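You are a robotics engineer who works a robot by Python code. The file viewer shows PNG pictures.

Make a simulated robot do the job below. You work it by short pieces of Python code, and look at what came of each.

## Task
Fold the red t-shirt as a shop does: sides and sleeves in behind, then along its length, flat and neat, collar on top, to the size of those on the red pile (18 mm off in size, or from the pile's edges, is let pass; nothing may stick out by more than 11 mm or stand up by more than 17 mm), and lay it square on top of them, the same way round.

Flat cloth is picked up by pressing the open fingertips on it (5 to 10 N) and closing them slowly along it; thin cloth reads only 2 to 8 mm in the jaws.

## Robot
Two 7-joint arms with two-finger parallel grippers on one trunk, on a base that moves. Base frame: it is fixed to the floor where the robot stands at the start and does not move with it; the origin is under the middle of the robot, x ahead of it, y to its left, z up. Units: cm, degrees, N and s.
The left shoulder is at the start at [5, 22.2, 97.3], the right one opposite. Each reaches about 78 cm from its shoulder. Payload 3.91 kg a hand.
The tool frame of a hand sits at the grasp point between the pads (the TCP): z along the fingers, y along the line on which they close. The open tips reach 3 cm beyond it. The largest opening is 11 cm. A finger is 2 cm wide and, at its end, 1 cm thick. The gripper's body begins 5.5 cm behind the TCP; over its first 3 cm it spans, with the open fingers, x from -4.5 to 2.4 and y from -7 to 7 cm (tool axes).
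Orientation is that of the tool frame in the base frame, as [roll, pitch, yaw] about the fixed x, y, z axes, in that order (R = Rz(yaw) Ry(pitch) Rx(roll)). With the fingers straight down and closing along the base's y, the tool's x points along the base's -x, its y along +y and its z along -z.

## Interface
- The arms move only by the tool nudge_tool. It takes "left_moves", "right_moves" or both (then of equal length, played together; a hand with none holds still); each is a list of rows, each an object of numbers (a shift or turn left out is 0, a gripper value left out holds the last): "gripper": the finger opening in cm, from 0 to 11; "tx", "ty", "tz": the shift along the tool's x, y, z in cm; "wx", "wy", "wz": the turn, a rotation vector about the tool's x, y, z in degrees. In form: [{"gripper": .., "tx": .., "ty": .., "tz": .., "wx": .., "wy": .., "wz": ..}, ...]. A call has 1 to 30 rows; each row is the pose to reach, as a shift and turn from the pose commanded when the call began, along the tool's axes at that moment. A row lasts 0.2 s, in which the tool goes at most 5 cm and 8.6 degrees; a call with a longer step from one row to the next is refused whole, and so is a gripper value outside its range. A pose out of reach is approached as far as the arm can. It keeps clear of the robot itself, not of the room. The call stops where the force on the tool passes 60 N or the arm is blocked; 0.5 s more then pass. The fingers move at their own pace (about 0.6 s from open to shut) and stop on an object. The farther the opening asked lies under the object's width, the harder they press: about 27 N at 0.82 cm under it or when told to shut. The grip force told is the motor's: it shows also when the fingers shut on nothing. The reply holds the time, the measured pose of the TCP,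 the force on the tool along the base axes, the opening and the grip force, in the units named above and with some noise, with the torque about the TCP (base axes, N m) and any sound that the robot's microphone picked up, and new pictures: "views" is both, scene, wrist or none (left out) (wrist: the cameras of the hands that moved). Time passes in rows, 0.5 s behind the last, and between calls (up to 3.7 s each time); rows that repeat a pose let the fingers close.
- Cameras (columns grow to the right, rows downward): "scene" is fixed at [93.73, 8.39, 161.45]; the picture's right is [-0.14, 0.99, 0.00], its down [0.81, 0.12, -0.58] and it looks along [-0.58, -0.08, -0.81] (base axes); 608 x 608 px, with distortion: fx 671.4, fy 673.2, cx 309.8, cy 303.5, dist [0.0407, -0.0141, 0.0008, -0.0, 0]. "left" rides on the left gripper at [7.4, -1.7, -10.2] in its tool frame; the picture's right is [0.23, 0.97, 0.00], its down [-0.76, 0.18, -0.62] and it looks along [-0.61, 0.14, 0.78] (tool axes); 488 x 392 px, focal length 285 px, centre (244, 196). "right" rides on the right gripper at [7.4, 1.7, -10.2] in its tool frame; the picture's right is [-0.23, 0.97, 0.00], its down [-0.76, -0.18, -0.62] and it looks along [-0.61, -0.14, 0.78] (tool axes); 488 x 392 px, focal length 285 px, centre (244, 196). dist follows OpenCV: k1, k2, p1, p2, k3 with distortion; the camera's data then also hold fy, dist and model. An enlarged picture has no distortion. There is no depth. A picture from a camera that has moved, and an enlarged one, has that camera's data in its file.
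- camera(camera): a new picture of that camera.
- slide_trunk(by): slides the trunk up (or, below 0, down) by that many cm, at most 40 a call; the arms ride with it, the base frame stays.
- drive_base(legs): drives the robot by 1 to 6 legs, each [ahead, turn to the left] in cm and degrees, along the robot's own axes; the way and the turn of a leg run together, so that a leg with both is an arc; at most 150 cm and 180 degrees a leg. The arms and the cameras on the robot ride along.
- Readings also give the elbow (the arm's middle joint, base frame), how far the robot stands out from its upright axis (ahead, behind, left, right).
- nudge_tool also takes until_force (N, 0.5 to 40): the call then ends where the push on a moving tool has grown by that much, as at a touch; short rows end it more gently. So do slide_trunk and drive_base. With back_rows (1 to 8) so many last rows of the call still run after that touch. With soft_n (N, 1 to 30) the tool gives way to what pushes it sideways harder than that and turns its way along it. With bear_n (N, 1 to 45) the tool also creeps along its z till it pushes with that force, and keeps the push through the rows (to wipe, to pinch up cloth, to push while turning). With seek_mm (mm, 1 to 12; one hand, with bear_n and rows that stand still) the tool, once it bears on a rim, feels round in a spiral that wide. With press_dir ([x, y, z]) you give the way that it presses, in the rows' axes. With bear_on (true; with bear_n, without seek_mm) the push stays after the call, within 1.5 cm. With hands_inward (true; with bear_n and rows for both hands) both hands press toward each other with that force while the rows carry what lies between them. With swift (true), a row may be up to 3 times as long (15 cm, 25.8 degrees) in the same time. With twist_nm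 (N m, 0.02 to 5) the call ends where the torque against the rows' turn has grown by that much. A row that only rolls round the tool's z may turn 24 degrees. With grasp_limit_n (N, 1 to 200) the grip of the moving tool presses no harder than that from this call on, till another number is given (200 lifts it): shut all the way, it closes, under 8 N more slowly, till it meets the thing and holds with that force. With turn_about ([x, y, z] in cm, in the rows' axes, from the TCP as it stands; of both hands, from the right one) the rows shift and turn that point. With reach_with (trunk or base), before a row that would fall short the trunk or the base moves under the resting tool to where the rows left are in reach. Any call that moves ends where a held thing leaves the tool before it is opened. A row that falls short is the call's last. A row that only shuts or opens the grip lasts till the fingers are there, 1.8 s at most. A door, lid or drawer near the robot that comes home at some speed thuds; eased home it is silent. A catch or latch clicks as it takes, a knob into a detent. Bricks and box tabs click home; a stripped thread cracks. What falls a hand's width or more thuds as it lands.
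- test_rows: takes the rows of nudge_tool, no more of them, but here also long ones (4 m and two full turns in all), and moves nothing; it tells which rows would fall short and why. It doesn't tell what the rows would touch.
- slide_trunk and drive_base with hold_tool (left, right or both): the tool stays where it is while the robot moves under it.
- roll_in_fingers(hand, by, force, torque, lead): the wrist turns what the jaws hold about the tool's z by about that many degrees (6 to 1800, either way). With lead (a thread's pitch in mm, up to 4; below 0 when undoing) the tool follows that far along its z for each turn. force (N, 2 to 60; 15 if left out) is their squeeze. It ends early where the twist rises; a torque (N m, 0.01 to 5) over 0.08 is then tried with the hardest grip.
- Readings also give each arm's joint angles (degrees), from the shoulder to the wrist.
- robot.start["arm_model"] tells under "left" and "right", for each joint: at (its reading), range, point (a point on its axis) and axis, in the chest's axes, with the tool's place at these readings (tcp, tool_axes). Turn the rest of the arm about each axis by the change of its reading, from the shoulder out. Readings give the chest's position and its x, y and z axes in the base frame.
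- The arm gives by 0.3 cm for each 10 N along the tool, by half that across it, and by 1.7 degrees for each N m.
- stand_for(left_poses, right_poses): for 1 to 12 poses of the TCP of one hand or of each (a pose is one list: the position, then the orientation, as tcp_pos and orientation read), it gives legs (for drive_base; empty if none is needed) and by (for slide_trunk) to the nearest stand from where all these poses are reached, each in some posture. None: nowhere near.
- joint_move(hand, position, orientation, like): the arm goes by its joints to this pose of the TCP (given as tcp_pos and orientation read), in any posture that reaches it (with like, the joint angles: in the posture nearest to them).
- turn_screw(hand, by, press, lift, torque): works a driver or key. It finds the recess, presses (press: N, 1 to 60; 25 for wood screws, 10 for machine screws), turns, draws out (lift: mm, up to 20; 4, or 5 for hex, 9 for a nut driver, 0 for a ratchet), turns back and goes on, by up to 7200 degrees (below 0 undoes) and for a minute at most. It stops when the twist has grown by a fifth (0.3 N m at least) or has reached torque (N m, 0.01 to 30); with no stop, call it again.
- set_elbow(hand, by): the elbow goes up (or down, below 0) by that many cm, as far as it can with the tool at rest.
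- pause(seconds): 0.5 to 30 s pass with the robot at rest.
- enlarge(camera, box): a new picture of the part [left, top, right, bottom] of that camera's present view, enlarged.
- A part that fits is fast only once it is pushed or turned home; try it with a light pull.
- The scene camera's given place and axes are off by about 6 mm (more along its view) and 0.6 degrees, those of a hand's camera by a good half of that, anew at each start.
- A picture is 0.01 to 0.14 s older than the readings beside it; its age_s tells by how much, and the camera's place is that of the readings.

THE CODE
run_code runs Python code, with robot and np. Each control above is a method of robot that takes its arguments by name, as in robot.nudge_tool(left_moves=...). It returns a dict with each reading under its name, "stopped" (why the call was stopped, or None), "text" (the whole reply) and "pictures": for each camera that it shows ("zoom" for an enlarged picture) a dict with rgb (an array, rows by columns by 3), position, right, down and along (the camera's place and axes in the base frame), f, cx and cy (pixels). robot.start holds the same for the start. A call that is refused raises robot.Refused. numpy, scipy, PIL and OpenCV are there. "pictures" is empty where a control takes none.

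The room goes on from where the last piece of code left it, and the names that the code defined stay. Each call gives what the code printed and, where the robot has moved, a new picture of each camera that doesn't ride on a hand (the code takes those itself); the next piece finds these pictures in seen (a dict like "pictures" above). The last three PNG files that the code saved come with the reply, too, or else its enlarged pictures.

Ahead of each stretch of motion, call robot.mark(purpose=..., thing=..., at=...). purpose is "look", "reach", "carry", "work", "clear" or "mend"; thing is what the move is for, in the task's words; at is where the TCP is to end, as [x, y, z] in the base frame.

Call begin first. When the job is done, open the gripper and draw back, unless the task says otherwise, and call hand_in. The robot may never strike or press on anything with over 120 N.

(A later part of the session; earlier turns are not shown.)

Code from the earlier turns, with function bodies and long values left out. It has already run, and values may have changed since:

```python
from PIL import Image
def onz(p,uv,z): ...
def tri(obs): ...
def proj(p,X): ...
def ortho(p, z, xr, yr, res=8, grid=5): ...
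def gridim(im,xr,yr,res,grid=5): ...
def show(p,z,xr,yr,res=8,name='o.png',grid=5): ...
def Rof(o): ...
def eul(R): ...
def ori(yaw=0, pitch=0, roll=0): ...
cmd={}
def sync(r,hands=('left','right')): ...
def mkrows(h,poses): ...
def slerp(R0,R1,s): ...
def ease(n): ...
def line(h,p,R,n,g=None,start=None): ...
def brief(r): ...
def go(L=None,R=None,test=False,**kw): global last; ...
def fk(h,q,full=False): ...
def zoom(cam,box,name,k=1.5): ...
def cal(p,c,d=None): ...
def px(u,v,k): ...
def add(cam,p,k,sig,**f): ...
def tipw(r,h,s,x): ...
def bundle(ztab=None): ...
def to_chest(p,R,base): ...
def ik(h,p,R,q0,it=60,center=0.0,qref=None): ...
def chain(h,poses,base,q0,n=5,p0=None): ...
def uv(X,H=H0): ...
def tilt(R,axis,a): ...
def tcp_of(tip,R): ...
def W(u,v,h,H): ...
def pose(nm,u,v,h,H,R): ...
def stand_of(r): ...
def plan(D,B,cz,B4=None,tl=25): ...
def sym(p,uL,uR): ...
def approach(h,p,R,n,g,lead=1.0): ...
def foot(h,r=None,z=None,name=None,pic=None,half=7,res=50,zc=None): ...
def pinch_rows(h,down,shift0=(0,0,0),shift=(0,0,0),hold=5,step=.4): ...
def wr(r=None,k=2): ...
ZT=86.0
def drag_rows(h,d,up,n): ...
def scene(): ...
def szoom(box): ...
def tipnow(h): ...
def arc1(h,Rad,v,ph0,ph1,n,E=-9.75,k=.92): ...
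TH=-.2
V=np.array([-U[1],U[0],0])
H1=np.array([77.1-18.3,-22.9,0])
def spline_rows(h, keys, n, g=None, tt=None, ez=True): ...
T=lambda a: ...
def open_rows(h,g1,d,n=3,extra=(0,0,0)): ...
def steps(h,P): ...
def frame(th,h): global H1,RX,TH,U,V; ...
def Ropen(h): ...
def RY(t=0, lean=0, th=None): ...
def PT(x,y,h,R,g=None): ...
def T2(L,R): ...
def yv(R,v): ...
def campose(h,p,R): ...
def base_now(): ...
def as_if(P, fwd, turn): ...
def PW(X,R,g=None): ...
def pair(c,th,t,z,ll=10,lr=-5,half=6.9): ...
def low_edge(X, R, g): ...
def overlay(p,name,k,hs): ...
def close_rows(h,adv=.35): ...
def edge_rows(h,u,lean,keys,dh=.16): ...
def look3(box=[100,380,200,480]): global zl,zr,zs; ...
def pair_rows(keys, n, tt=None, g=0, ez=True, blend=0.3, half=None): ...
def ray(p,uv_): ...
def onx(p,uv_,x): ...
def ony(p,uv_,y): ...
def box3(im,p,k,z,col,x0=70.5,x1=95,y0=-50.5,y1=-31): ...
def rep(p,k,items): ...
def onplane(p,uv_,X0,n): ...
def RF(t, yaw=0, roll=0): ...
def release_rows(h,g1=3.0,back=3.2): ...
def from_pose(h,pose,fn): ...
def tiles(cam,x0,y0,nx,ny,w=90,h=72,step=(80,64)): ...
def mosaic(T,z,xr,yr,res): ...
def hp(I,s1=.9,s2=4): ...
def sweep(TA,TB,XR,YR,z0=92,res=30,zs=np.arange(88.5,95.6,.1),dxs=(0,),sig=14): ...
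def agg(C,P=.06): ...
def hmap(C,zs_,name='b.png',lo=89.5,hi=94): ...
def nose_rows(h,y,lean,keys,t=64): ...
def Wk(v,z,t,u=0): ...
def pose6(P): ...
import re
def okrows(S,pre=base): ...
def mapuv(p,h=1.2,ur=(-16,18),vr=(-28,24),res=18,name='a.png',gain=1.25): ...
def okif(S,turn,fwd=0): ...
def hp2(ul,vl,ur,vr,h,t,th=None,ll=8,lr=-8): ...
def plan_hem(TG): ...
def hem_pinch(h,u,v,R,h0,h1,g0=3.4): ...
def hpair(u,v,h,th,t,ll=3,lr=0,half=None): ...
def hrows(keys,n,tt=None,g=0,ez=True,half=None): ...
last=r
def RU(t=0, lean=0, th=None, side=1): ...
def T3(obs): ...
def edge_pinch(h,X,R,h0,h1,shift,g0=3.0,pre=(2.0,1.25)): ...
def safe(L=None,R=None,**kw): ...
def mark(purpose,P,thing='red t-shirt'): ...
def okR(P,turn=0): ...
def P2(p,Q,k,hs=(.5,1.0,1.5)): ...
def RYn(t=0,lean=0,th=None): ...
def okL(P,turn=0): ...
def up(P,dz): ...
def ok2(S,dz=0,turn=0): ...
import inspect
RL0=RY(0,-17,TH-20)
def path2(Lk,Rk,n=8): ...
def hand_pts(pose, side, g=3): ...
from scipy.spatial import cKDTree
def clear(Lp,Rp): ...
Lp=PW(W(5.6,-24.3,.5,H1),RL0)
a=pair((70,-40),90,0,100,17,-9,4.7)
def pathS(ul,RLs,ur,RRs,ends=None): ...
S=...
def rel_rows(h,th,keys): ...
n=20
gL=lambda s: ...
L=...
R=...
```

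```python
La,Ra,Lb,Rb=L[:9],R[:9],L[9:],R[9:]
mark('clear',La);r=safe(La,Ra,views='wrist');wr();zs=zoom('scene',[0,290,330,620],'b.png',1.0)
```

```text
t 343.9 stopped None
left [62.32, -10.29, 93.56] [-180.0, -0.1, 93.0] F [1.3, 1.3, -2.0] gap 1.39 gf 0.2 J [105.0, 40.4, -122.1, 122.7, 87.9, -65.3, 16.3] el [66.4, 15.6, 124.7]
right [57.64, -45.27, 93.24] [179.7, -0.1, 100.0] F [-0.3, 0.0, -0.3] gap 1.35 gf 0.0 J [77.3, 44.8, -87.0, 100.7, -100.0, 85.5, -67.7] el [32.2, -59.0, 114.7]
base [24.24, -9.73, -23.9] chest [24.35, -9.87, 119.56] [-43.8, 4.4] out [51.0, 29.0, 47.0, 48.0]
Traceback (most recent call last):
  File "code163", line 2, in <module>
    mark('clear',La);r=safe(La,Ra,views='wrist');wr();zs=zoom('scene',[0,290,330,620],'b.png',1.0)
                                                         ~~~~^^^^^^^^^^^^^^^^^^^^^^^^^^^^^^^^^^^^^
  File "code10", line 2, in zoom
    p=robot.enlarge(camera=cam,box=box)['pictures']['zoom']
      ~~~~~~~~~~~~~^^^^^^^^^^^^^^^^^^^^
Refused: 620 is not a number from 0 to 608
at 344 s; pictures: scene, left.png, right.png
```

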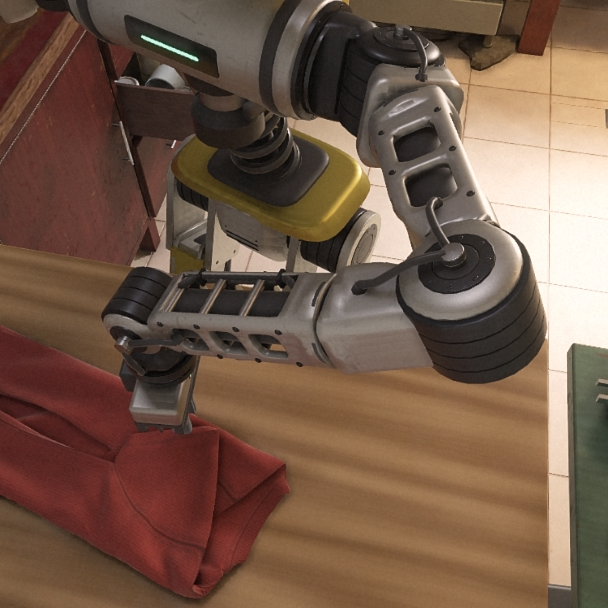

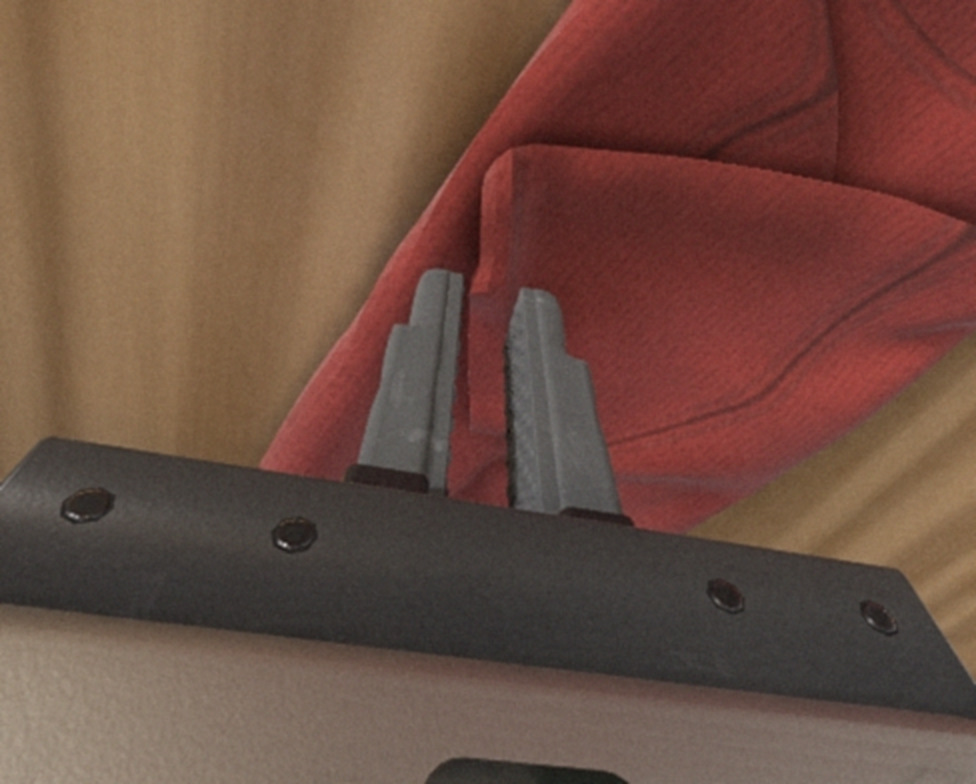

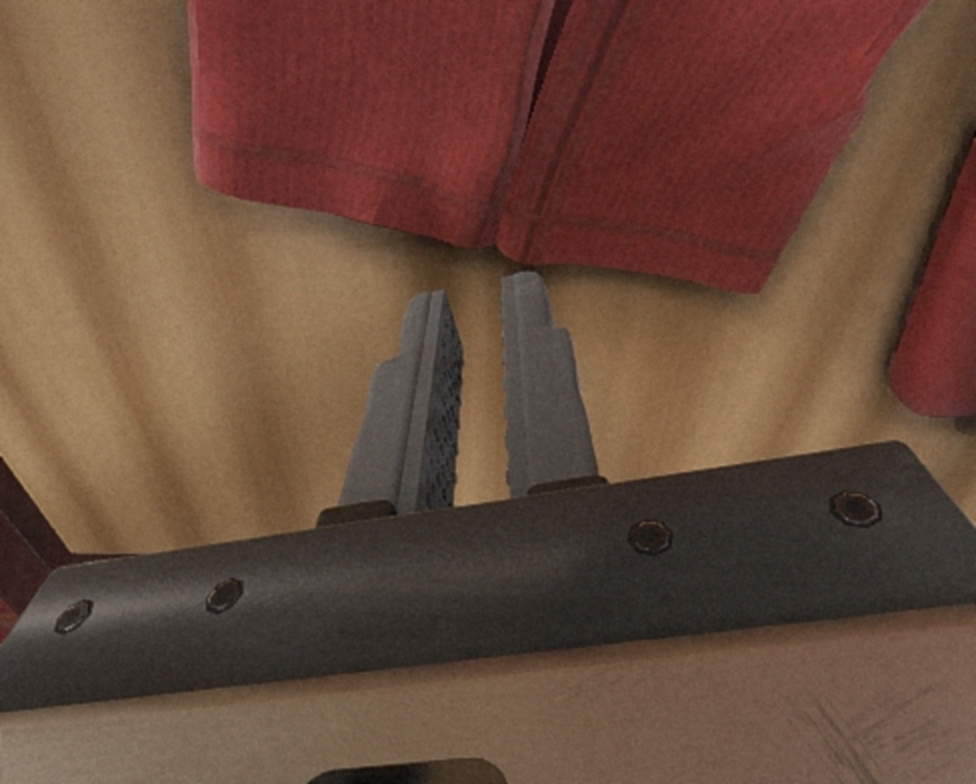

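```python
pr0=cal(last['pictures']['right'],'right');pl0=cal(last['pictures']['left'],'left')
mark('reach',Rb);r=safe(Lb,Rb,views='wrist');wr()
pr1=cal(last['pictures']['right'],'right');pl1=cal(last['pictures']['left'],'left')
ims=[mapuv(p,.8,(-12,12),(-30,-10),24,None) for p in (pr0,pr1,pl1)]
I=Image.new('RGB',(sum(i.size[0] for i in ims),ims[0].size[1]));x=0
for i in ims:I.paste(i,(x,0));x+=i.size[0]
I.save('a.png')
```

```text
t 347.8 stopped None
left [68.31, -30.27, 95.88] [175.0, -7.9, -17.7] F [0.4, 1.7, -0.5] gap 3.38 gf 0.2 J [97.1, 10.5, -109.2, 83.2, 92.4, -66.6, -101.6] el [66.3, -0.2, 122.6]
right [52.71, -42.58, 93.54] [-179.9, -0.2, -18.3] F [-1.2, 0.5, 2.2] gap 3.35 gf 0.2 J [72.3, 49.8, -82.9, 114.7, -103.1, 88.6, 58.8] el [29.5, -59.8, 113.6]
base [24.24, -9.73, -23.9] chest [24.36, -9.86, 119.61] [-43.8, 4.4] out [57.0, 29.0, 32.0, 50.0]
at 348 s; pictures: scene, left.png, right.png, a.png
```

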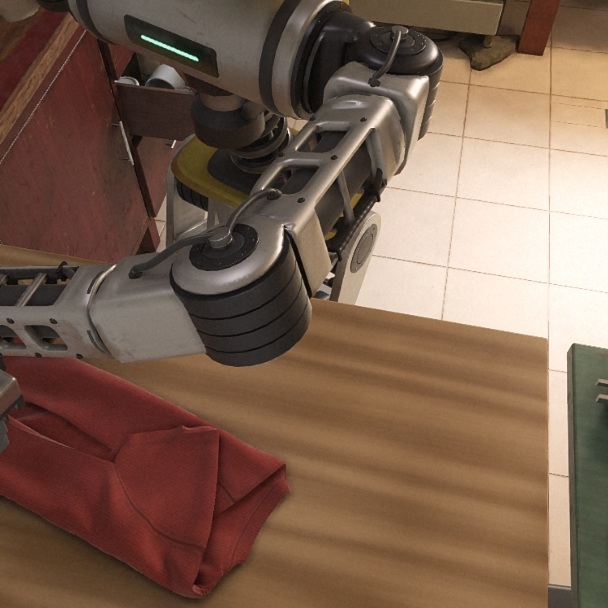

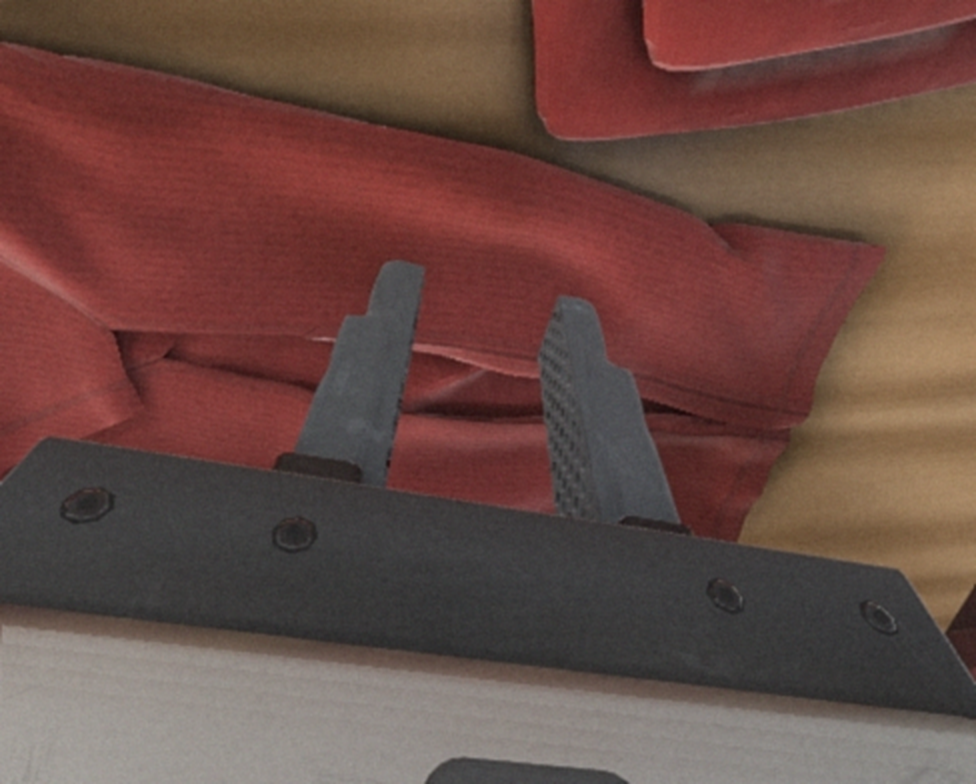

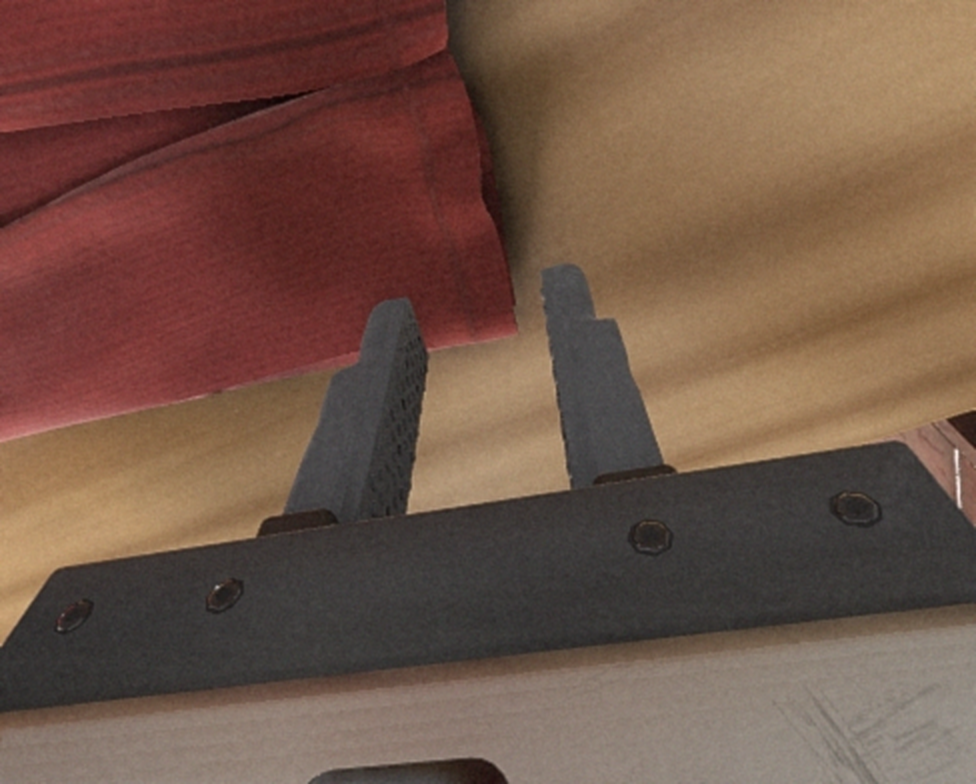

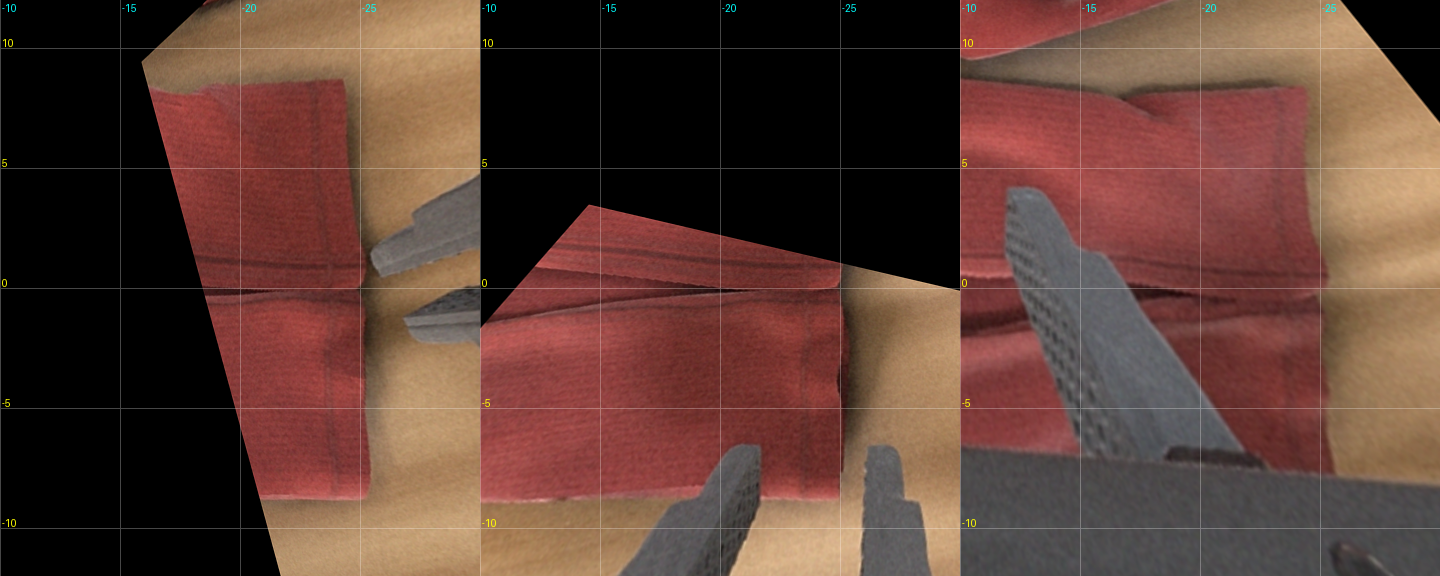

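```python
sync(last)
R=[PW(W(-5.8,-24.35,3.2,H1),RY(0,0),3.4)]+hem_pinch('right',-5.8,-24.4,RY(0,0),.55,.45)
mark('reach',R);r=safe(None,R,views='both')
zr=cal(zoom('right',[130,50,350,230],'c.png',1.5),'right');zl=cal(zoom('left',[250,80,488,300],'a.png',1.5),'left')
```

```text
t 355.4 stopped None
left [68.3, -30.24, 95.9] [175.0, -7.9, -17.6] F [0.6, 1.8, -0.5] gap 3.38 gf 0.0 J [97.1, 10.5, -109.2, 83.3, 92.4, -66.6, -101.5] el [66.3, -0.2, 122.6]
right [52.73, -42.55, 89.58] [-179.9, 0.1, -18.2] F [-2.6, -1.3, 6.4] gap 0.49 gf 7.1 J [68.1, 48.7, -85.1, 111.9, -107.5, 84.6, 57.8] el [29.5, -59.4, 111.9]
base [24.24, -9.73, -23.9] chest [24.35, -9.84, 119.61] [-43.8, 4.4] out [56.0, 29.0, 32.0, 49.0]
at 355 s; pictures: scene, c.png, a.png
```

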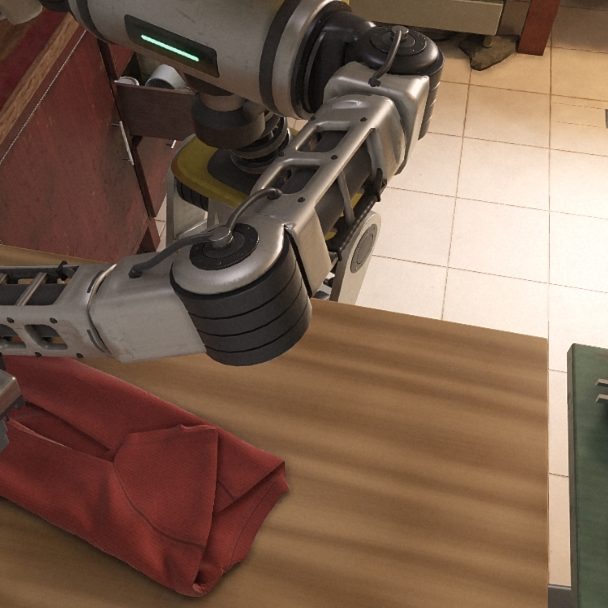

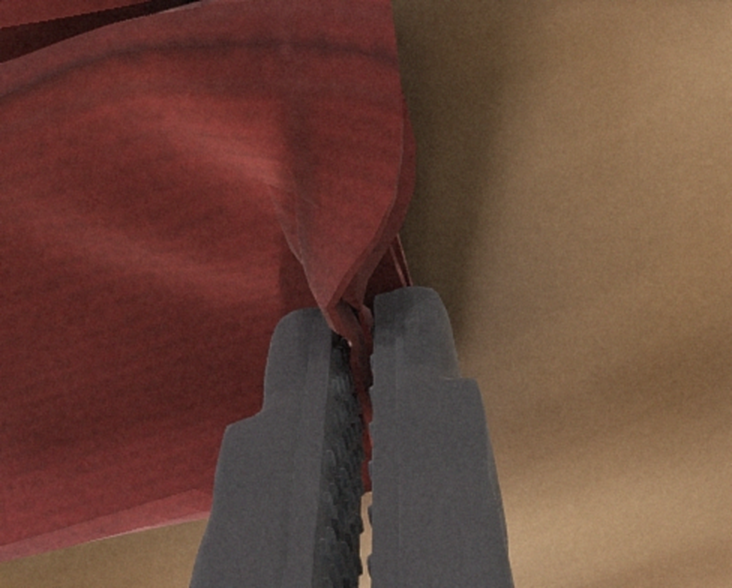

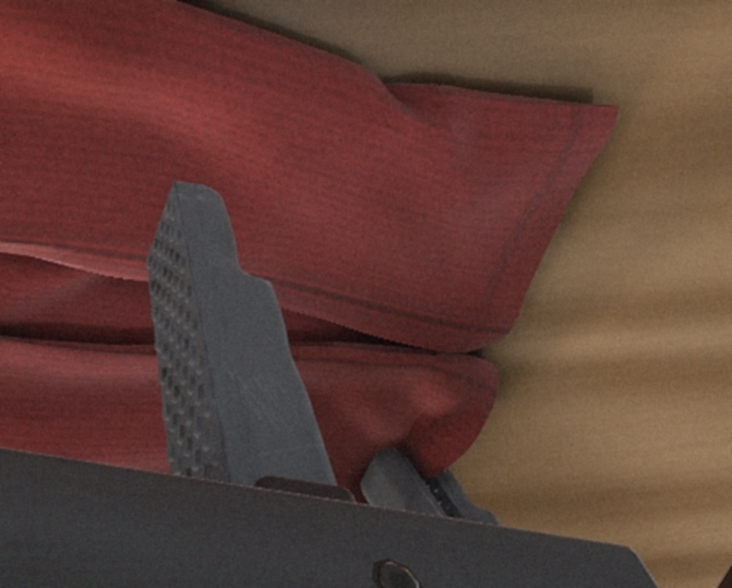

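```python
p=robot.enlarge(camera='right',box=[205,95,285,175])['pictures']['zoom']
Image.fromarray(np.clip(p['rgb']*1.7,0,255).astype(np.uint8)).resize((1000,1000),Image.LANCZOS).save('c.png')
p=robot.enlarge(camera='left',box=[350,180,430,260])['pictures']['zoom']
Image.fromarray(np.clip(p['rgb']*1.7,0,255).astype(np.uint8)).resize((800,800),Image.LANCZOS).save('a.png')
```

```text
at 355 s; pictures: c.png, a.png
```

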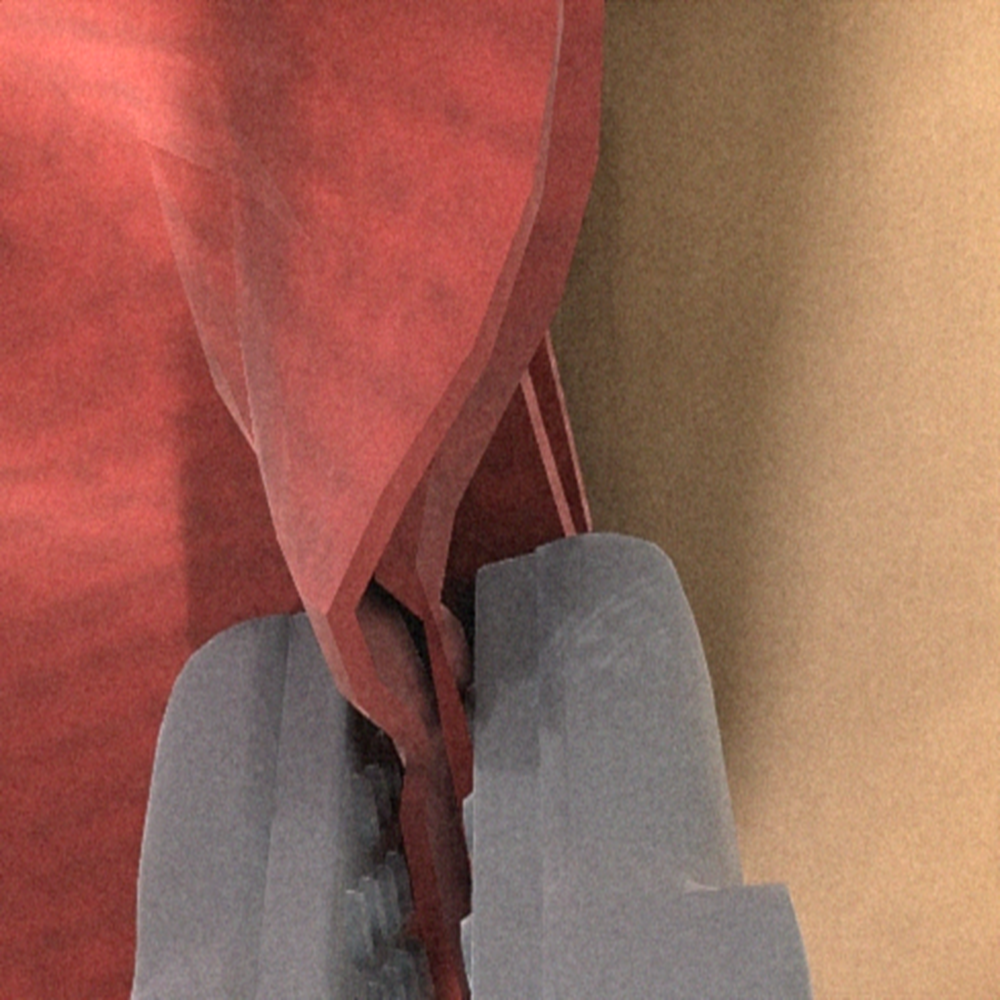

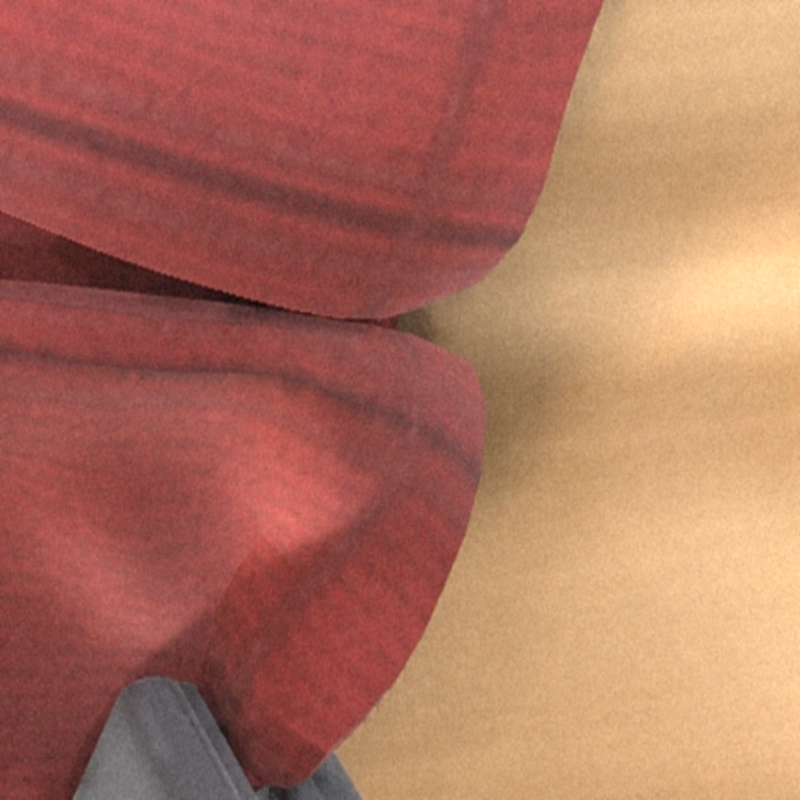

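```python
import linecache
ks=sorted([k for k in linecache.cache if re.match(r'code\d+$',k)],key=lambda k:int(k[4:]))
sync(last)
p=cal(robot.enlarge(camera='right',box=[205,95,285,175])['pictures']['zoom'],'right');k=1000/p['rgb'].shape[1]
print('body hem',P2(p,[(548,335),(590,530),(525,375),(572,532)],k,(.15,.35)))
print('flap edge',P2(p,[(600,10),(555,10),(325,610)],k,(1.0,1.5,2.0)))
print(uv(tipnow('right'),H1),tipnow('right')[2]-ZT)
pl=cal(robot.camera(camera='left')['pictures']['left'],'left');pr=cal(robot.camera(camera='right')['pictures']['right'],'right')
ims=[mapuv(q,.8,(-12,12),(-30,-10),28,None) for q in (pl,pr)]
I=Image.new('RGB',(sum(i.size[0] for i in ims),ims[0].size[1]));x=0
for i in ims:I.paste(i,(x,0));x+=i.size[0]
I.save('a.png')
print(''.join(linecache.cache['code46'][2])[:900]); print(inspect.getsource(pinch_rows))
```

```text
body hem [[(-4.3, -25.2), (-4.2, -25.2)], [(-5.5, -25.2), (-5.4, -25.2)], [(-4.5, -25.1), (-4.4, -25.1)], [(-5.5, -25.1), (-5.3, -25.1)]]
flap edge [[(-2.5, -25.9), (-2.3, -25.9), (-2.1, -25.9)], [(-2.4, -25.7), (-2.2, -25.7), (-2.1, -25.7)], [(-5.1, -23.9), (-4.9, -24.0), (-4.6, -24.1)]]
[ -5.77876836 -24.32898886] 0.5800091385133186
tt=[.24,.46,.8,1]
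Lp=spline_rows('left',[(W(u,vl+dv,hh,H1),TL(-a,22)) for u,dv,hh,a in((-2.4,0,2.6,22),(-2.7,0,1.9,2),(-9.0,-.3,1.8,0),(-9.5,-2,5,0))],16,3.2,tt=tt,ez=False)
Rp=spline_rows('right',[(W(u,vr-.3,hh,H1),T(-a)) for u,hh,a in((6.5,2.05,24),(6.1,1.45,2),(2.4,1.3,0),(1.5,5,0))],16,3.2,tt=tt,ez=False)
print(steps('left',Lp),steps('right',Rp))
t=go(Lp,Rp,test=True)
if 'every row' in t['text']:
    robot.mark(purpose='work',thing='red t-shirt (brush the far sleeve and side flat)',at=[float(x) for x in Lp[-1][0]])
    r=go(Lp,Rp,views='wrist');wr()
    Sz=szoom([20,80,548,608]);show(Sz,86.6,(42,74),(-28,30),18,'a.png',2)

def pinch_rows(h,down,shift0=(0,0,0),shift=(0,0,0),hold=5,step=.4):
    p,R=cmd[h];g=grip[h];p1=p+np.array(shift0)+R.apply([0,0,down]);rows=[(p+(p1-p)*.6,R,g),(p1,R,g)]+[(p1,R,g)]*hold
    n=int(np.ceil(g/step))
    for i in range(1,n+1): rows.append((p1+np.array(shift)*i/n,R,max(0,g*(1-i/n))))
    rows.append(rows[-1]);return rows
at 355 s; pictures: a.png
```

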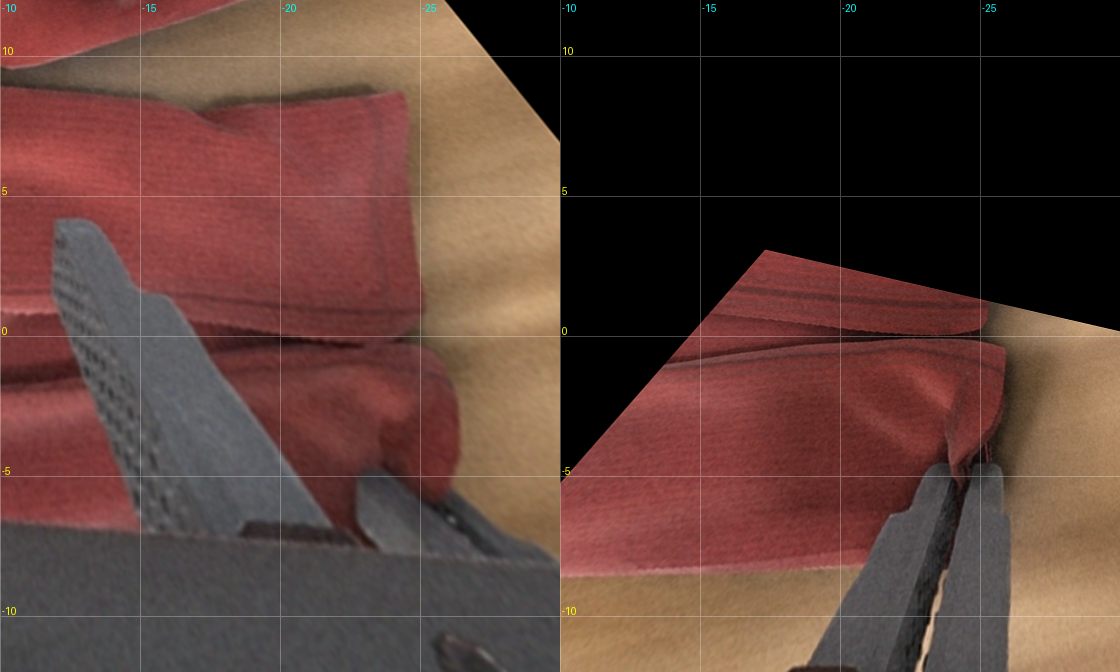

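```python
def inner_pose(X,a,g,lean=0,th=None,gc=None):
    # X: lower edge of the inner (collar-side) pad; a: tilt that lowers the outer finger
    R=RY(-a,lean,th);y=R.apply([0,1,0]);y=y if y@V>0 else -y
    return (tcp_of(np.array(X)-y*g/2,R),R,g if gc is None else gc)
sync(last)
u0=-5.8
R=[inner_pose(W(u0,-23.9,.85,H1),1,.5,gc=0),inner_pose(W(u0,-23.35,.9,H1),2,.5,gc=0)]
for g,a,hh in ((1.4,3,.85),(2.3,4,.8),(3.2,5,.72),(3.2,6.5,.5),(3.2,6.5,.44)): R.append(inner_pose(W(u0,-23.35,hh,H1),a,g))
mark('mend',R,'red t-shirt (regrip the near hem)');r=safe(None,R)
zr=cal(zoom('right',[160,60,320,200],'c.png',2),'right')
print(uv(tipnow('right'),H1),np.array(last['right_tcp_pos'])-cmd['right'][0])
```

```text
t 356.9 stopped None
left [68.29, -30.24, 95.92] [175.0, -7.9, -17.6] F [0.5, 1.8, -0.5] gap 3.38 gf 0.1 J [97.1, 10.5, -109.2, 83.3, 92.4, -66.6, -101.5] el [66.3, -0.1, 122.6]
right [52.41, -43.46, 89.3] [-173.5, 0.2, -18.1] F [-1.5, 0.8, 5.1] gap 3.26 gf 0.1 J [65.9, 53.2, -82.9, 111.3, -103.7, 78.7, 51.8] el [27.2, -60.1, 111.9]
base [24.24, -9.73, -23.9] chest [24.33, -9.84, 119.62] [-43.8, 4.4] out [56.0, 29.0, 32.0, 51.0]
[ -5.8        -24.93971497] [ 0.00033115 -0.0204484   0.06040957]
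at 357 s; pictures: scene, c.png
```

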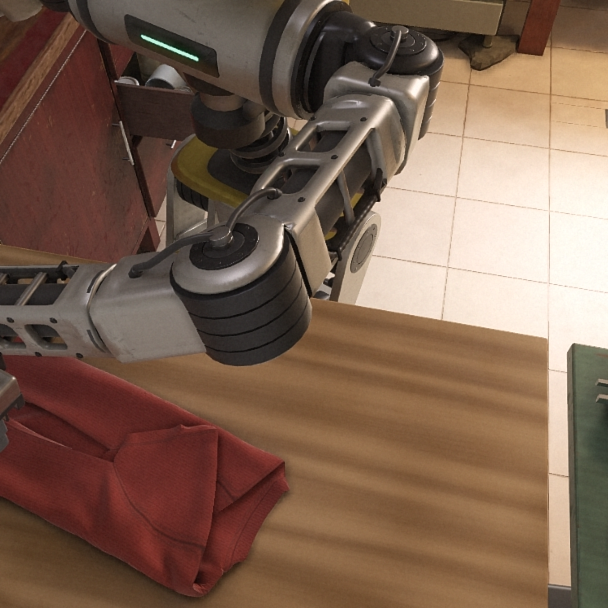

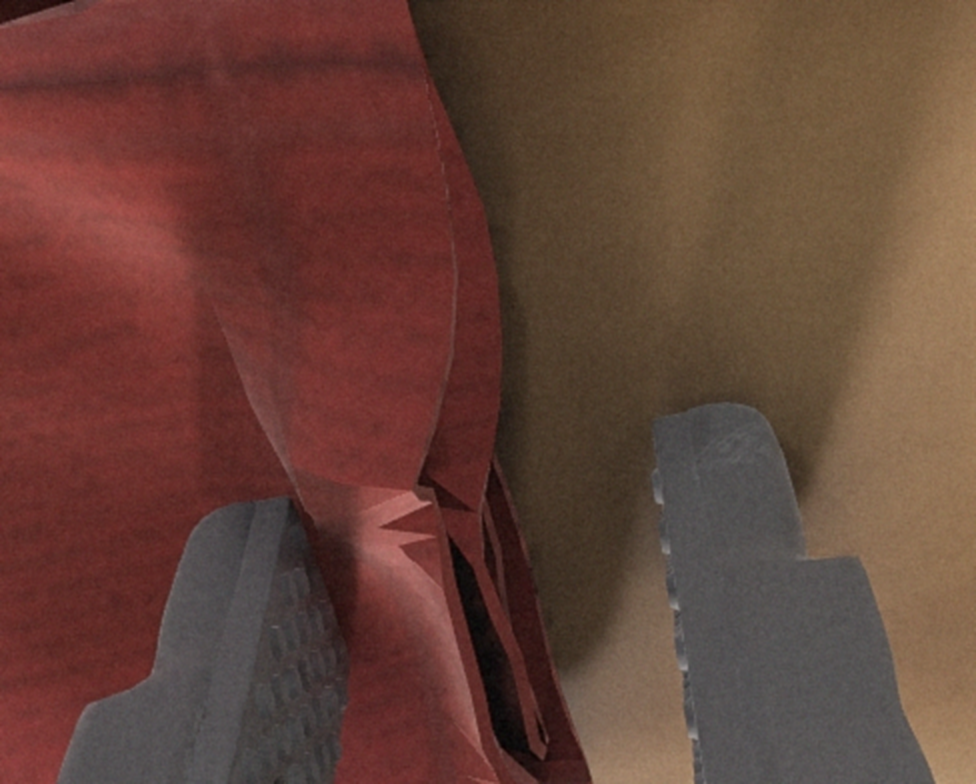

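```python
R=[]
for g,a in ((2.8,7.6),(2.4,9),(2.0,10.6),(1.6,12),(1.2,13)): R.append(inner_pose(W(u0,-23.35,.44,H1),a,g))
R+= [inner_pose(W(u0,-23.35,.46,H1),13,.8,gc=0),inner_pose(W(u0,-23.35,.5,H1),13,.65,gc=0)]
mark('mend',R,'red t-shirt (regrip the near hem)');r=safe(None,R)
zr=cal(zoom('right',[190,80,300,190],'c.png',2),'right')
```

```text
t 358.6 stopped None
left [68.29, -30.22, 95.83] [175.0, -7.9, -17.6] F [1.6, 1.8, 0.1] gap 3.38 gf 0.1 J [97.1, 10.5, -109.2, 83.4, 92.3, -66.6, -101.4] el [66.3, -0.1, 122.6]
right [52.68, -42.56, 89.35] [-167.0, 0.1, -18.4] F [-0.6, -1.8, 2.7] gap 0.5 gf 3.1 J [63.9, 54.8, -80.9, 111.0, -99.8, 73.9, 48.9] el [26.2, -60.3, 111.6]
base [24.24, -9.73, -23.9] chest [24.35, -9.85, 119.6] [-43.8, 4.4] out [56.0, 29.0, 32.0, 52.0]
at 359 s; pictures: scene, c.png
```

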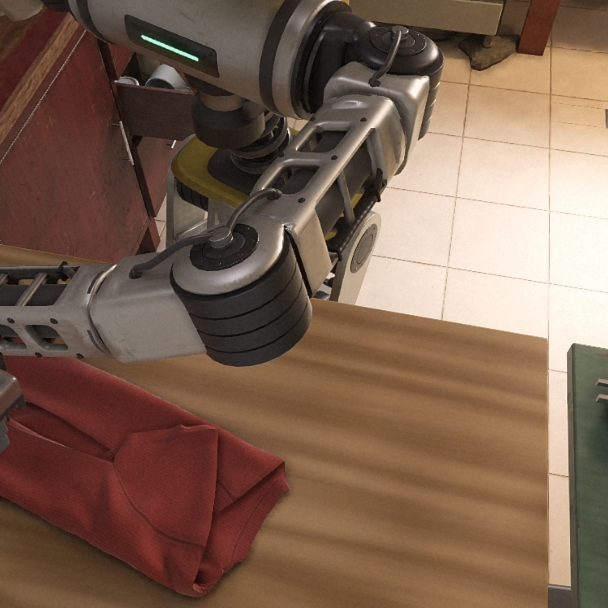

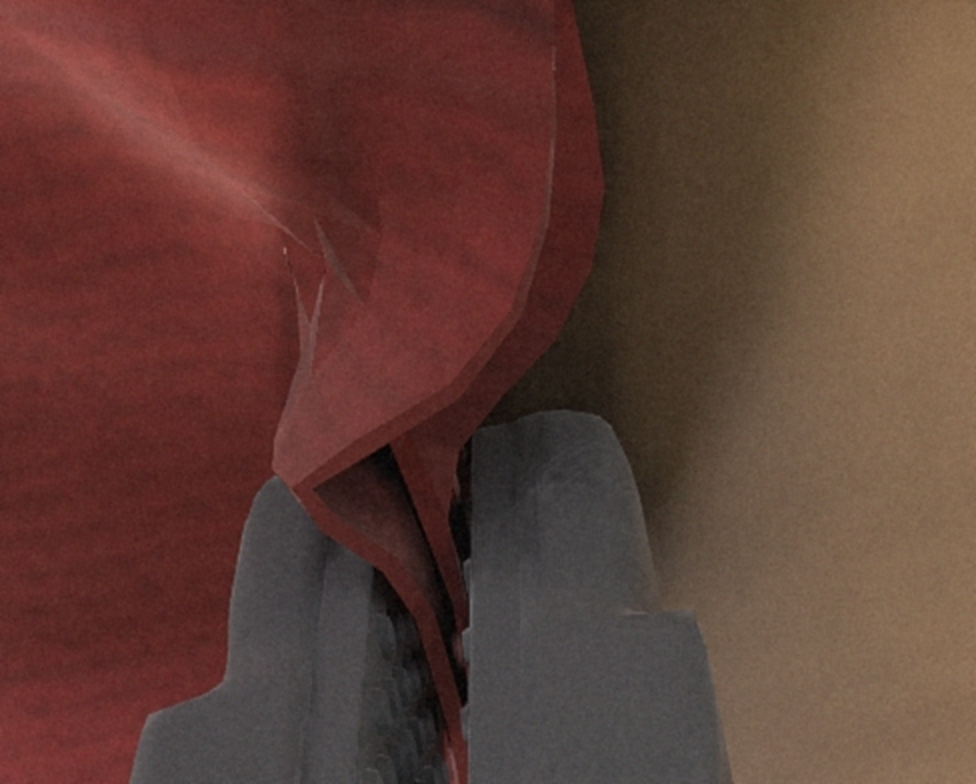

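```python
sync(last);print(uv(tipnow('right'),H1),tipnow('right')[2]-ZT)
def left_seq(phi,s,vi=-22.6,ul=5.9):
    th=TH+phi;dz=abs(np.sin(np.radians(s)))*.85
    return [inner_pose(W(ul,vi,.45+dz,H1),a,g,s,th) for g,a in ((3.4,6),(2.4,8.5),(1.6,11),(.7,11))]
Rpark=PW(W(-5.8,-23.6,1.5,H1),RY(-26,-20))
for phi in (-10,-20,-30,-40):
    row=[]
    for s in (-12,-17,-22,-27):
        Lq=left_seq(phi,s);t=ok2([(q,Rpark) for q in Lq]);row.append((t[:15],min(clear(q,Rpark) for q in Lq)))
    print(phi,row)
```

```text
[ -5.82065372 -23.68447445] 0.42689425779458645
-10 [('left 1, 2, 3, 4', 0.4), ('left 1, 2, 3, 4', 0.3), ('left 1, 2, 3, 4', 0.1), ('left 1, 2, 3, 4', 0.1)]
-20 [('left 1, 2, 3, 4', 0.9), ('left 1, 2, 3, 4', 0.6), ('ok', 0.1), ('ok', 0.1)]
-30 [('left 1, 2, 3, 4', 1.6), ('ok', 0.8), ('ok', 0.4), ('ok', 0.1)]
-40 [('left 3, 4 joint', 1.8), ('ok', 1.3), ('ok', 0.9), ('ok', 0.6)]
at 359 s; pictures: scene
```

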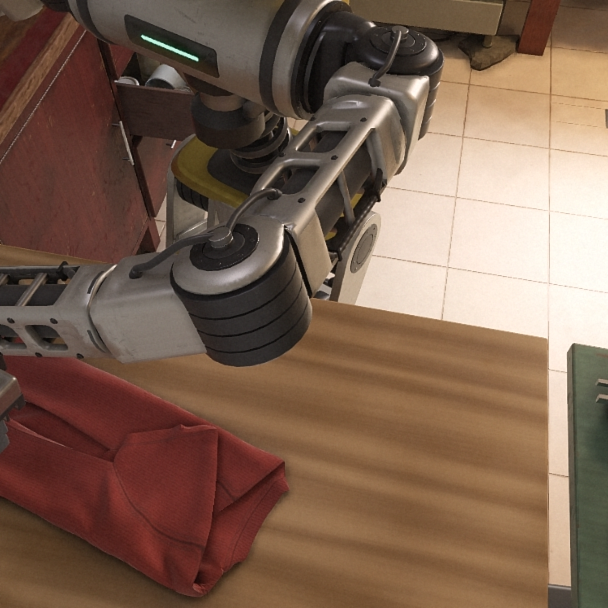

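```python
for tr,lr in ((-26,-20),(-32,-24),(-38,-24),(-32,-32),(-40,-30)):
    Rpark=PW(W(-5.8,-23.6,1.7,H1),RY(tr,lr));Lq=left_seq(-30,-17,-22.5,6.7)
    print(tr,lr,ok2([(q,Rpark) for q in Lq])[:40],min(clear(q,Rpark) for q in Lq),'lowest',(hand_pts(Rpark,'right',.5)[:,2].min()-ZT).round(2))
Rpark=PW(W(-5.8,-23.6,1.7,H1),RY(-34,-26))
for dz in (0,10,20):
  for phi in (-20,-28,-36):
    print(dz,phi,[ok2([(q,Rpark) for q in left_seq(phi,s,-22.5,6.7)],dz)[:15] for s in (-9,-12,-15,-18,-21)])
```

```text
-26 -20 ok 1.4 lowest 0.58
-32 -24 ok 2.8 lowest 0.37
-38 -24 ok 2.7 lowest 0.24
-32 -32 ok 4.0 lowest 0.27
-40 -30 ok 3.6 lowest 0.13
0 -20 ['left 1, 2, 3, 4', 'left 1, 2, 3, 4', 'left 1, 2, 3, 4', 'left 1, 2, 3, 4', 'left 1, 3, 4 jo']
0 -28 ['left 1, 2, 3, 4', 'left 1, 2, 3, 4', 'left 1, 2, 3, 4', 'ok', 'ok']
0 -36 ['left 1, 2, 3, 4', 'left 1, 2, 3, 4', 'ok', 'ok', 'ok']
10 -20 ['left 1, 2, 3, 4', 'left 1, 2, 3, 4', 'left 1, 2, 3, 4', 'left 3, 4 joint', 'ok']
10 -28 ['left 1, 2, 3, 4', 'left 1, 2, 3, 4', 'ok', 'ok', 'ok']
10 -36 ['left 1, 2, 3, 4', 'ok', 'ok', 'ok', 'ok']
20 -20 ['left 1, 2, 3, 4', 'left 1, 2, 3, 4', 'left 1, 2, 3, 4', 'left 1, 3, 4 jo', 'ok']
20 -28 ['left 1, 2, 3, 4', 'left 1, 2, 3, 4', 'left 3, 4 joint', 'ok', 'ok']
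20 -36 ['left 1, 2, 3, 4', 'left 1, 3, 4 jo', 'ok', 'ok', 'ok']
at 359 s; pictures: scene
```

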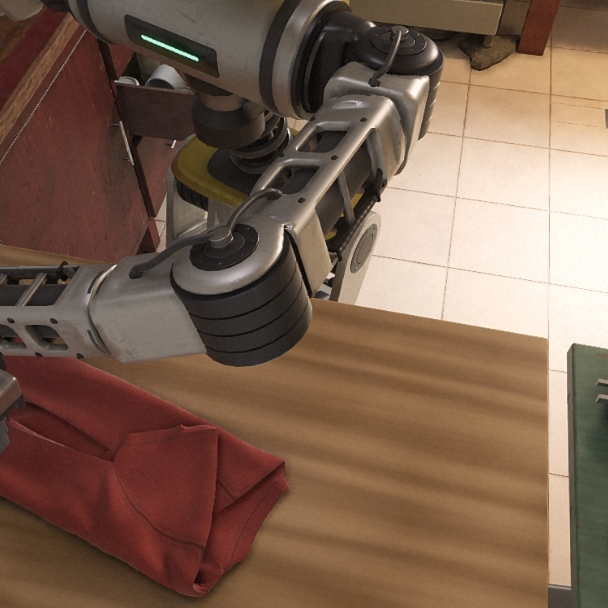

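```python
sync(last)
PHI,SL=-30,-17.5
q=inner_pose(W(6.6,-22.5,2.4,H1),5,3.4,SL,TH+PHI);qt=q[0]+q[1].apply([0,0,3])
n=12
L=spline_rows('left',[(W(6.3,-16,5.8,H1),slerp(cmd['left'][1],q[1],.55)),(qt,q[1])],n,3.4,[.55,1])
R=spline_rows('right',[(W(-5.85,-23.65,1.3,H1),RY(-22,-15)),(W(-5.9,-23.6,1.8,H1),RY(-28,-27))],n,0,[.4,1])
print(min(clear(a,b) for a,b in zip(L,R)),steps('left',L),steps('right',R))
mark('reach',L);r=safe(L,R,views='wrist');wr()
pl=cal(last['pictures']['left'],'left');mapuv(pl,.6,(-8,12),(-32,-12),36,'a.png')
```

```text
3.6 (1.83, 3.5) (0.25, 3.95)
t 361.5 stopped None
left [63.07, -45.29, 91.16] [-174.7, -17.2, -49.7] F [2.5, 3.1, 0.8] gap 3.38 gf 0.1 J [87.4, -23.2, -113.3, 46.0, 87.0, -64.0, -131.2] el [56.8, -14.5, 117.5]
right [51.17, -42.62, 90.02] [-149.2, -23.7, -31.3] F [0.2, 0.1, 0.7] gap 0.5 gf 3.6 J [48.9, 73.1, -77.9, 127.6, -124.6, 38.2, 62.3] el [16.3, -61.1, 112.9]
base [24.24, -9.73, -23.9] chest [24.36, -9.85, 119.48] [-43.8, 4.4] out [56.0, 29.0, 29.0, 56.0]
at 361 s; pictures: scene, left.png, right.png, a.png
```

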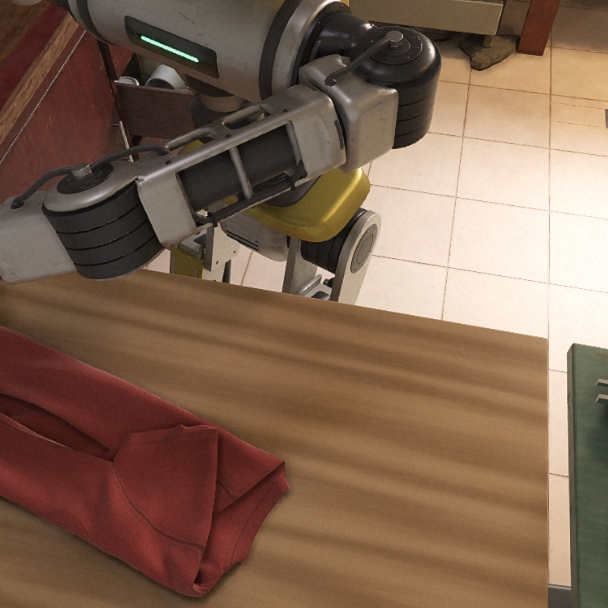

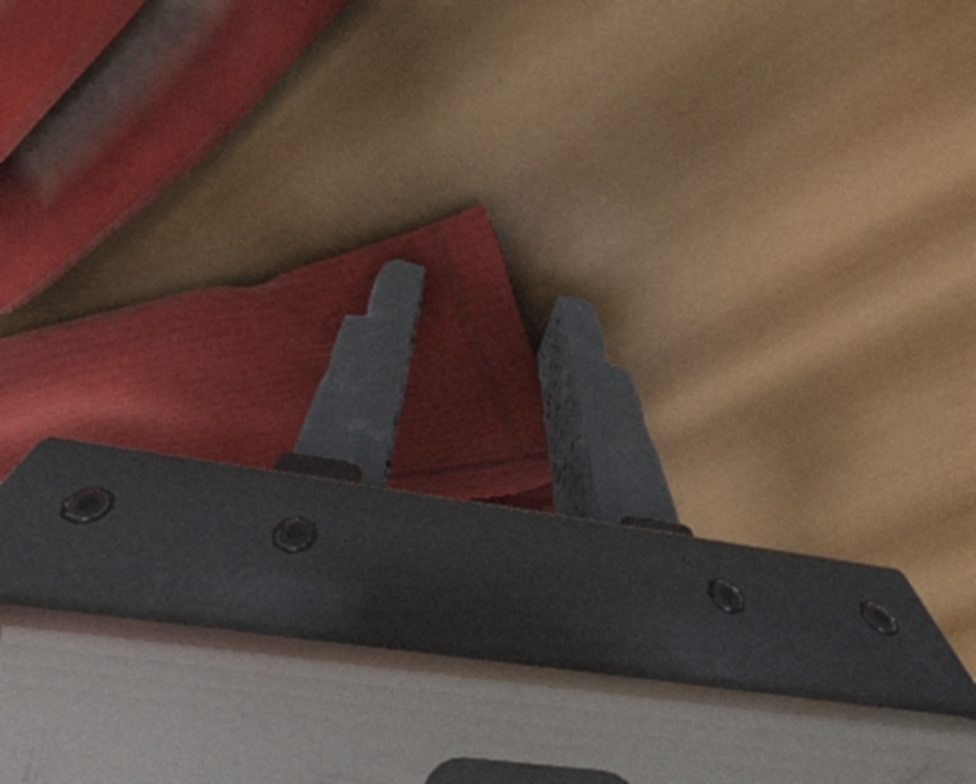

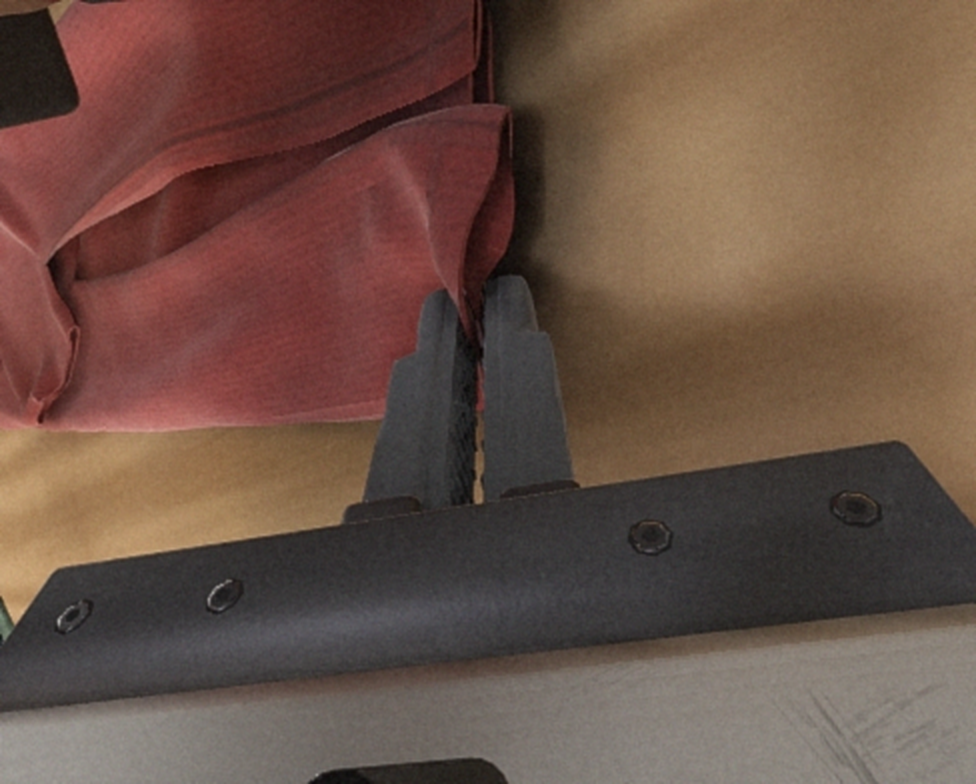

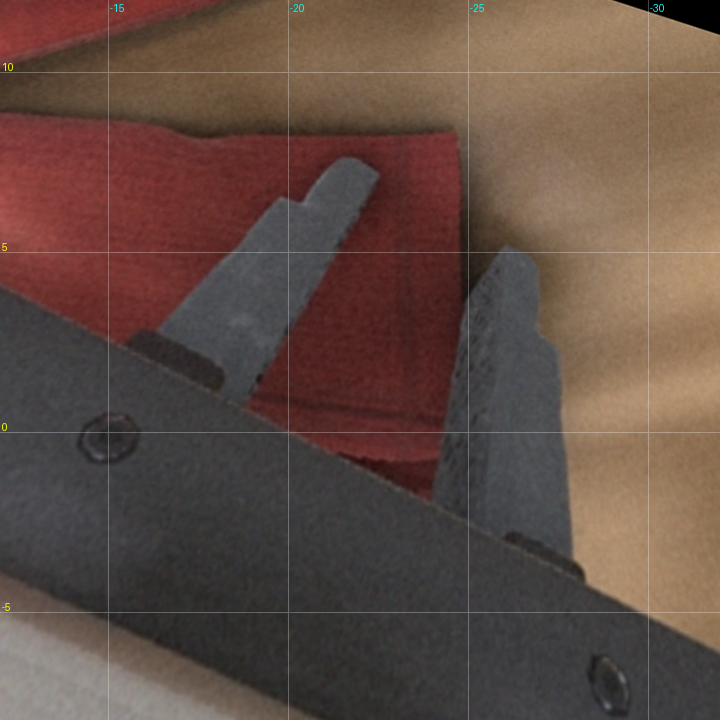

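```python
p=robot.enlarge(camera='right',box=[170,0,320,190])['pictures']['zoom'];zr=cal(p,'right')
Image.fromarray(np.clip(p['rgb']*1.6,0,255).astype(np.uint8)).resize((int(p['rgb'].shape[1]*2),int(p['rgb'].shape[0]*2)),Image.LANCZOS).save('c.png')
p=robot.enlarge(camera='left',box=[170,90,320,260])['pictures']['zoom'];zl=cal(p,'left')
Image.fromarray(np.clip(p['rgb']*1.8,0,255).astype(np.uint8)).resize((int(p['rgb'].shape[1]*2),int(p['rgb'].shape[0]*2)),Image.LANCZOS).save('a.png')
```

```text
at 361 s; pictures: c.png, a.png
```

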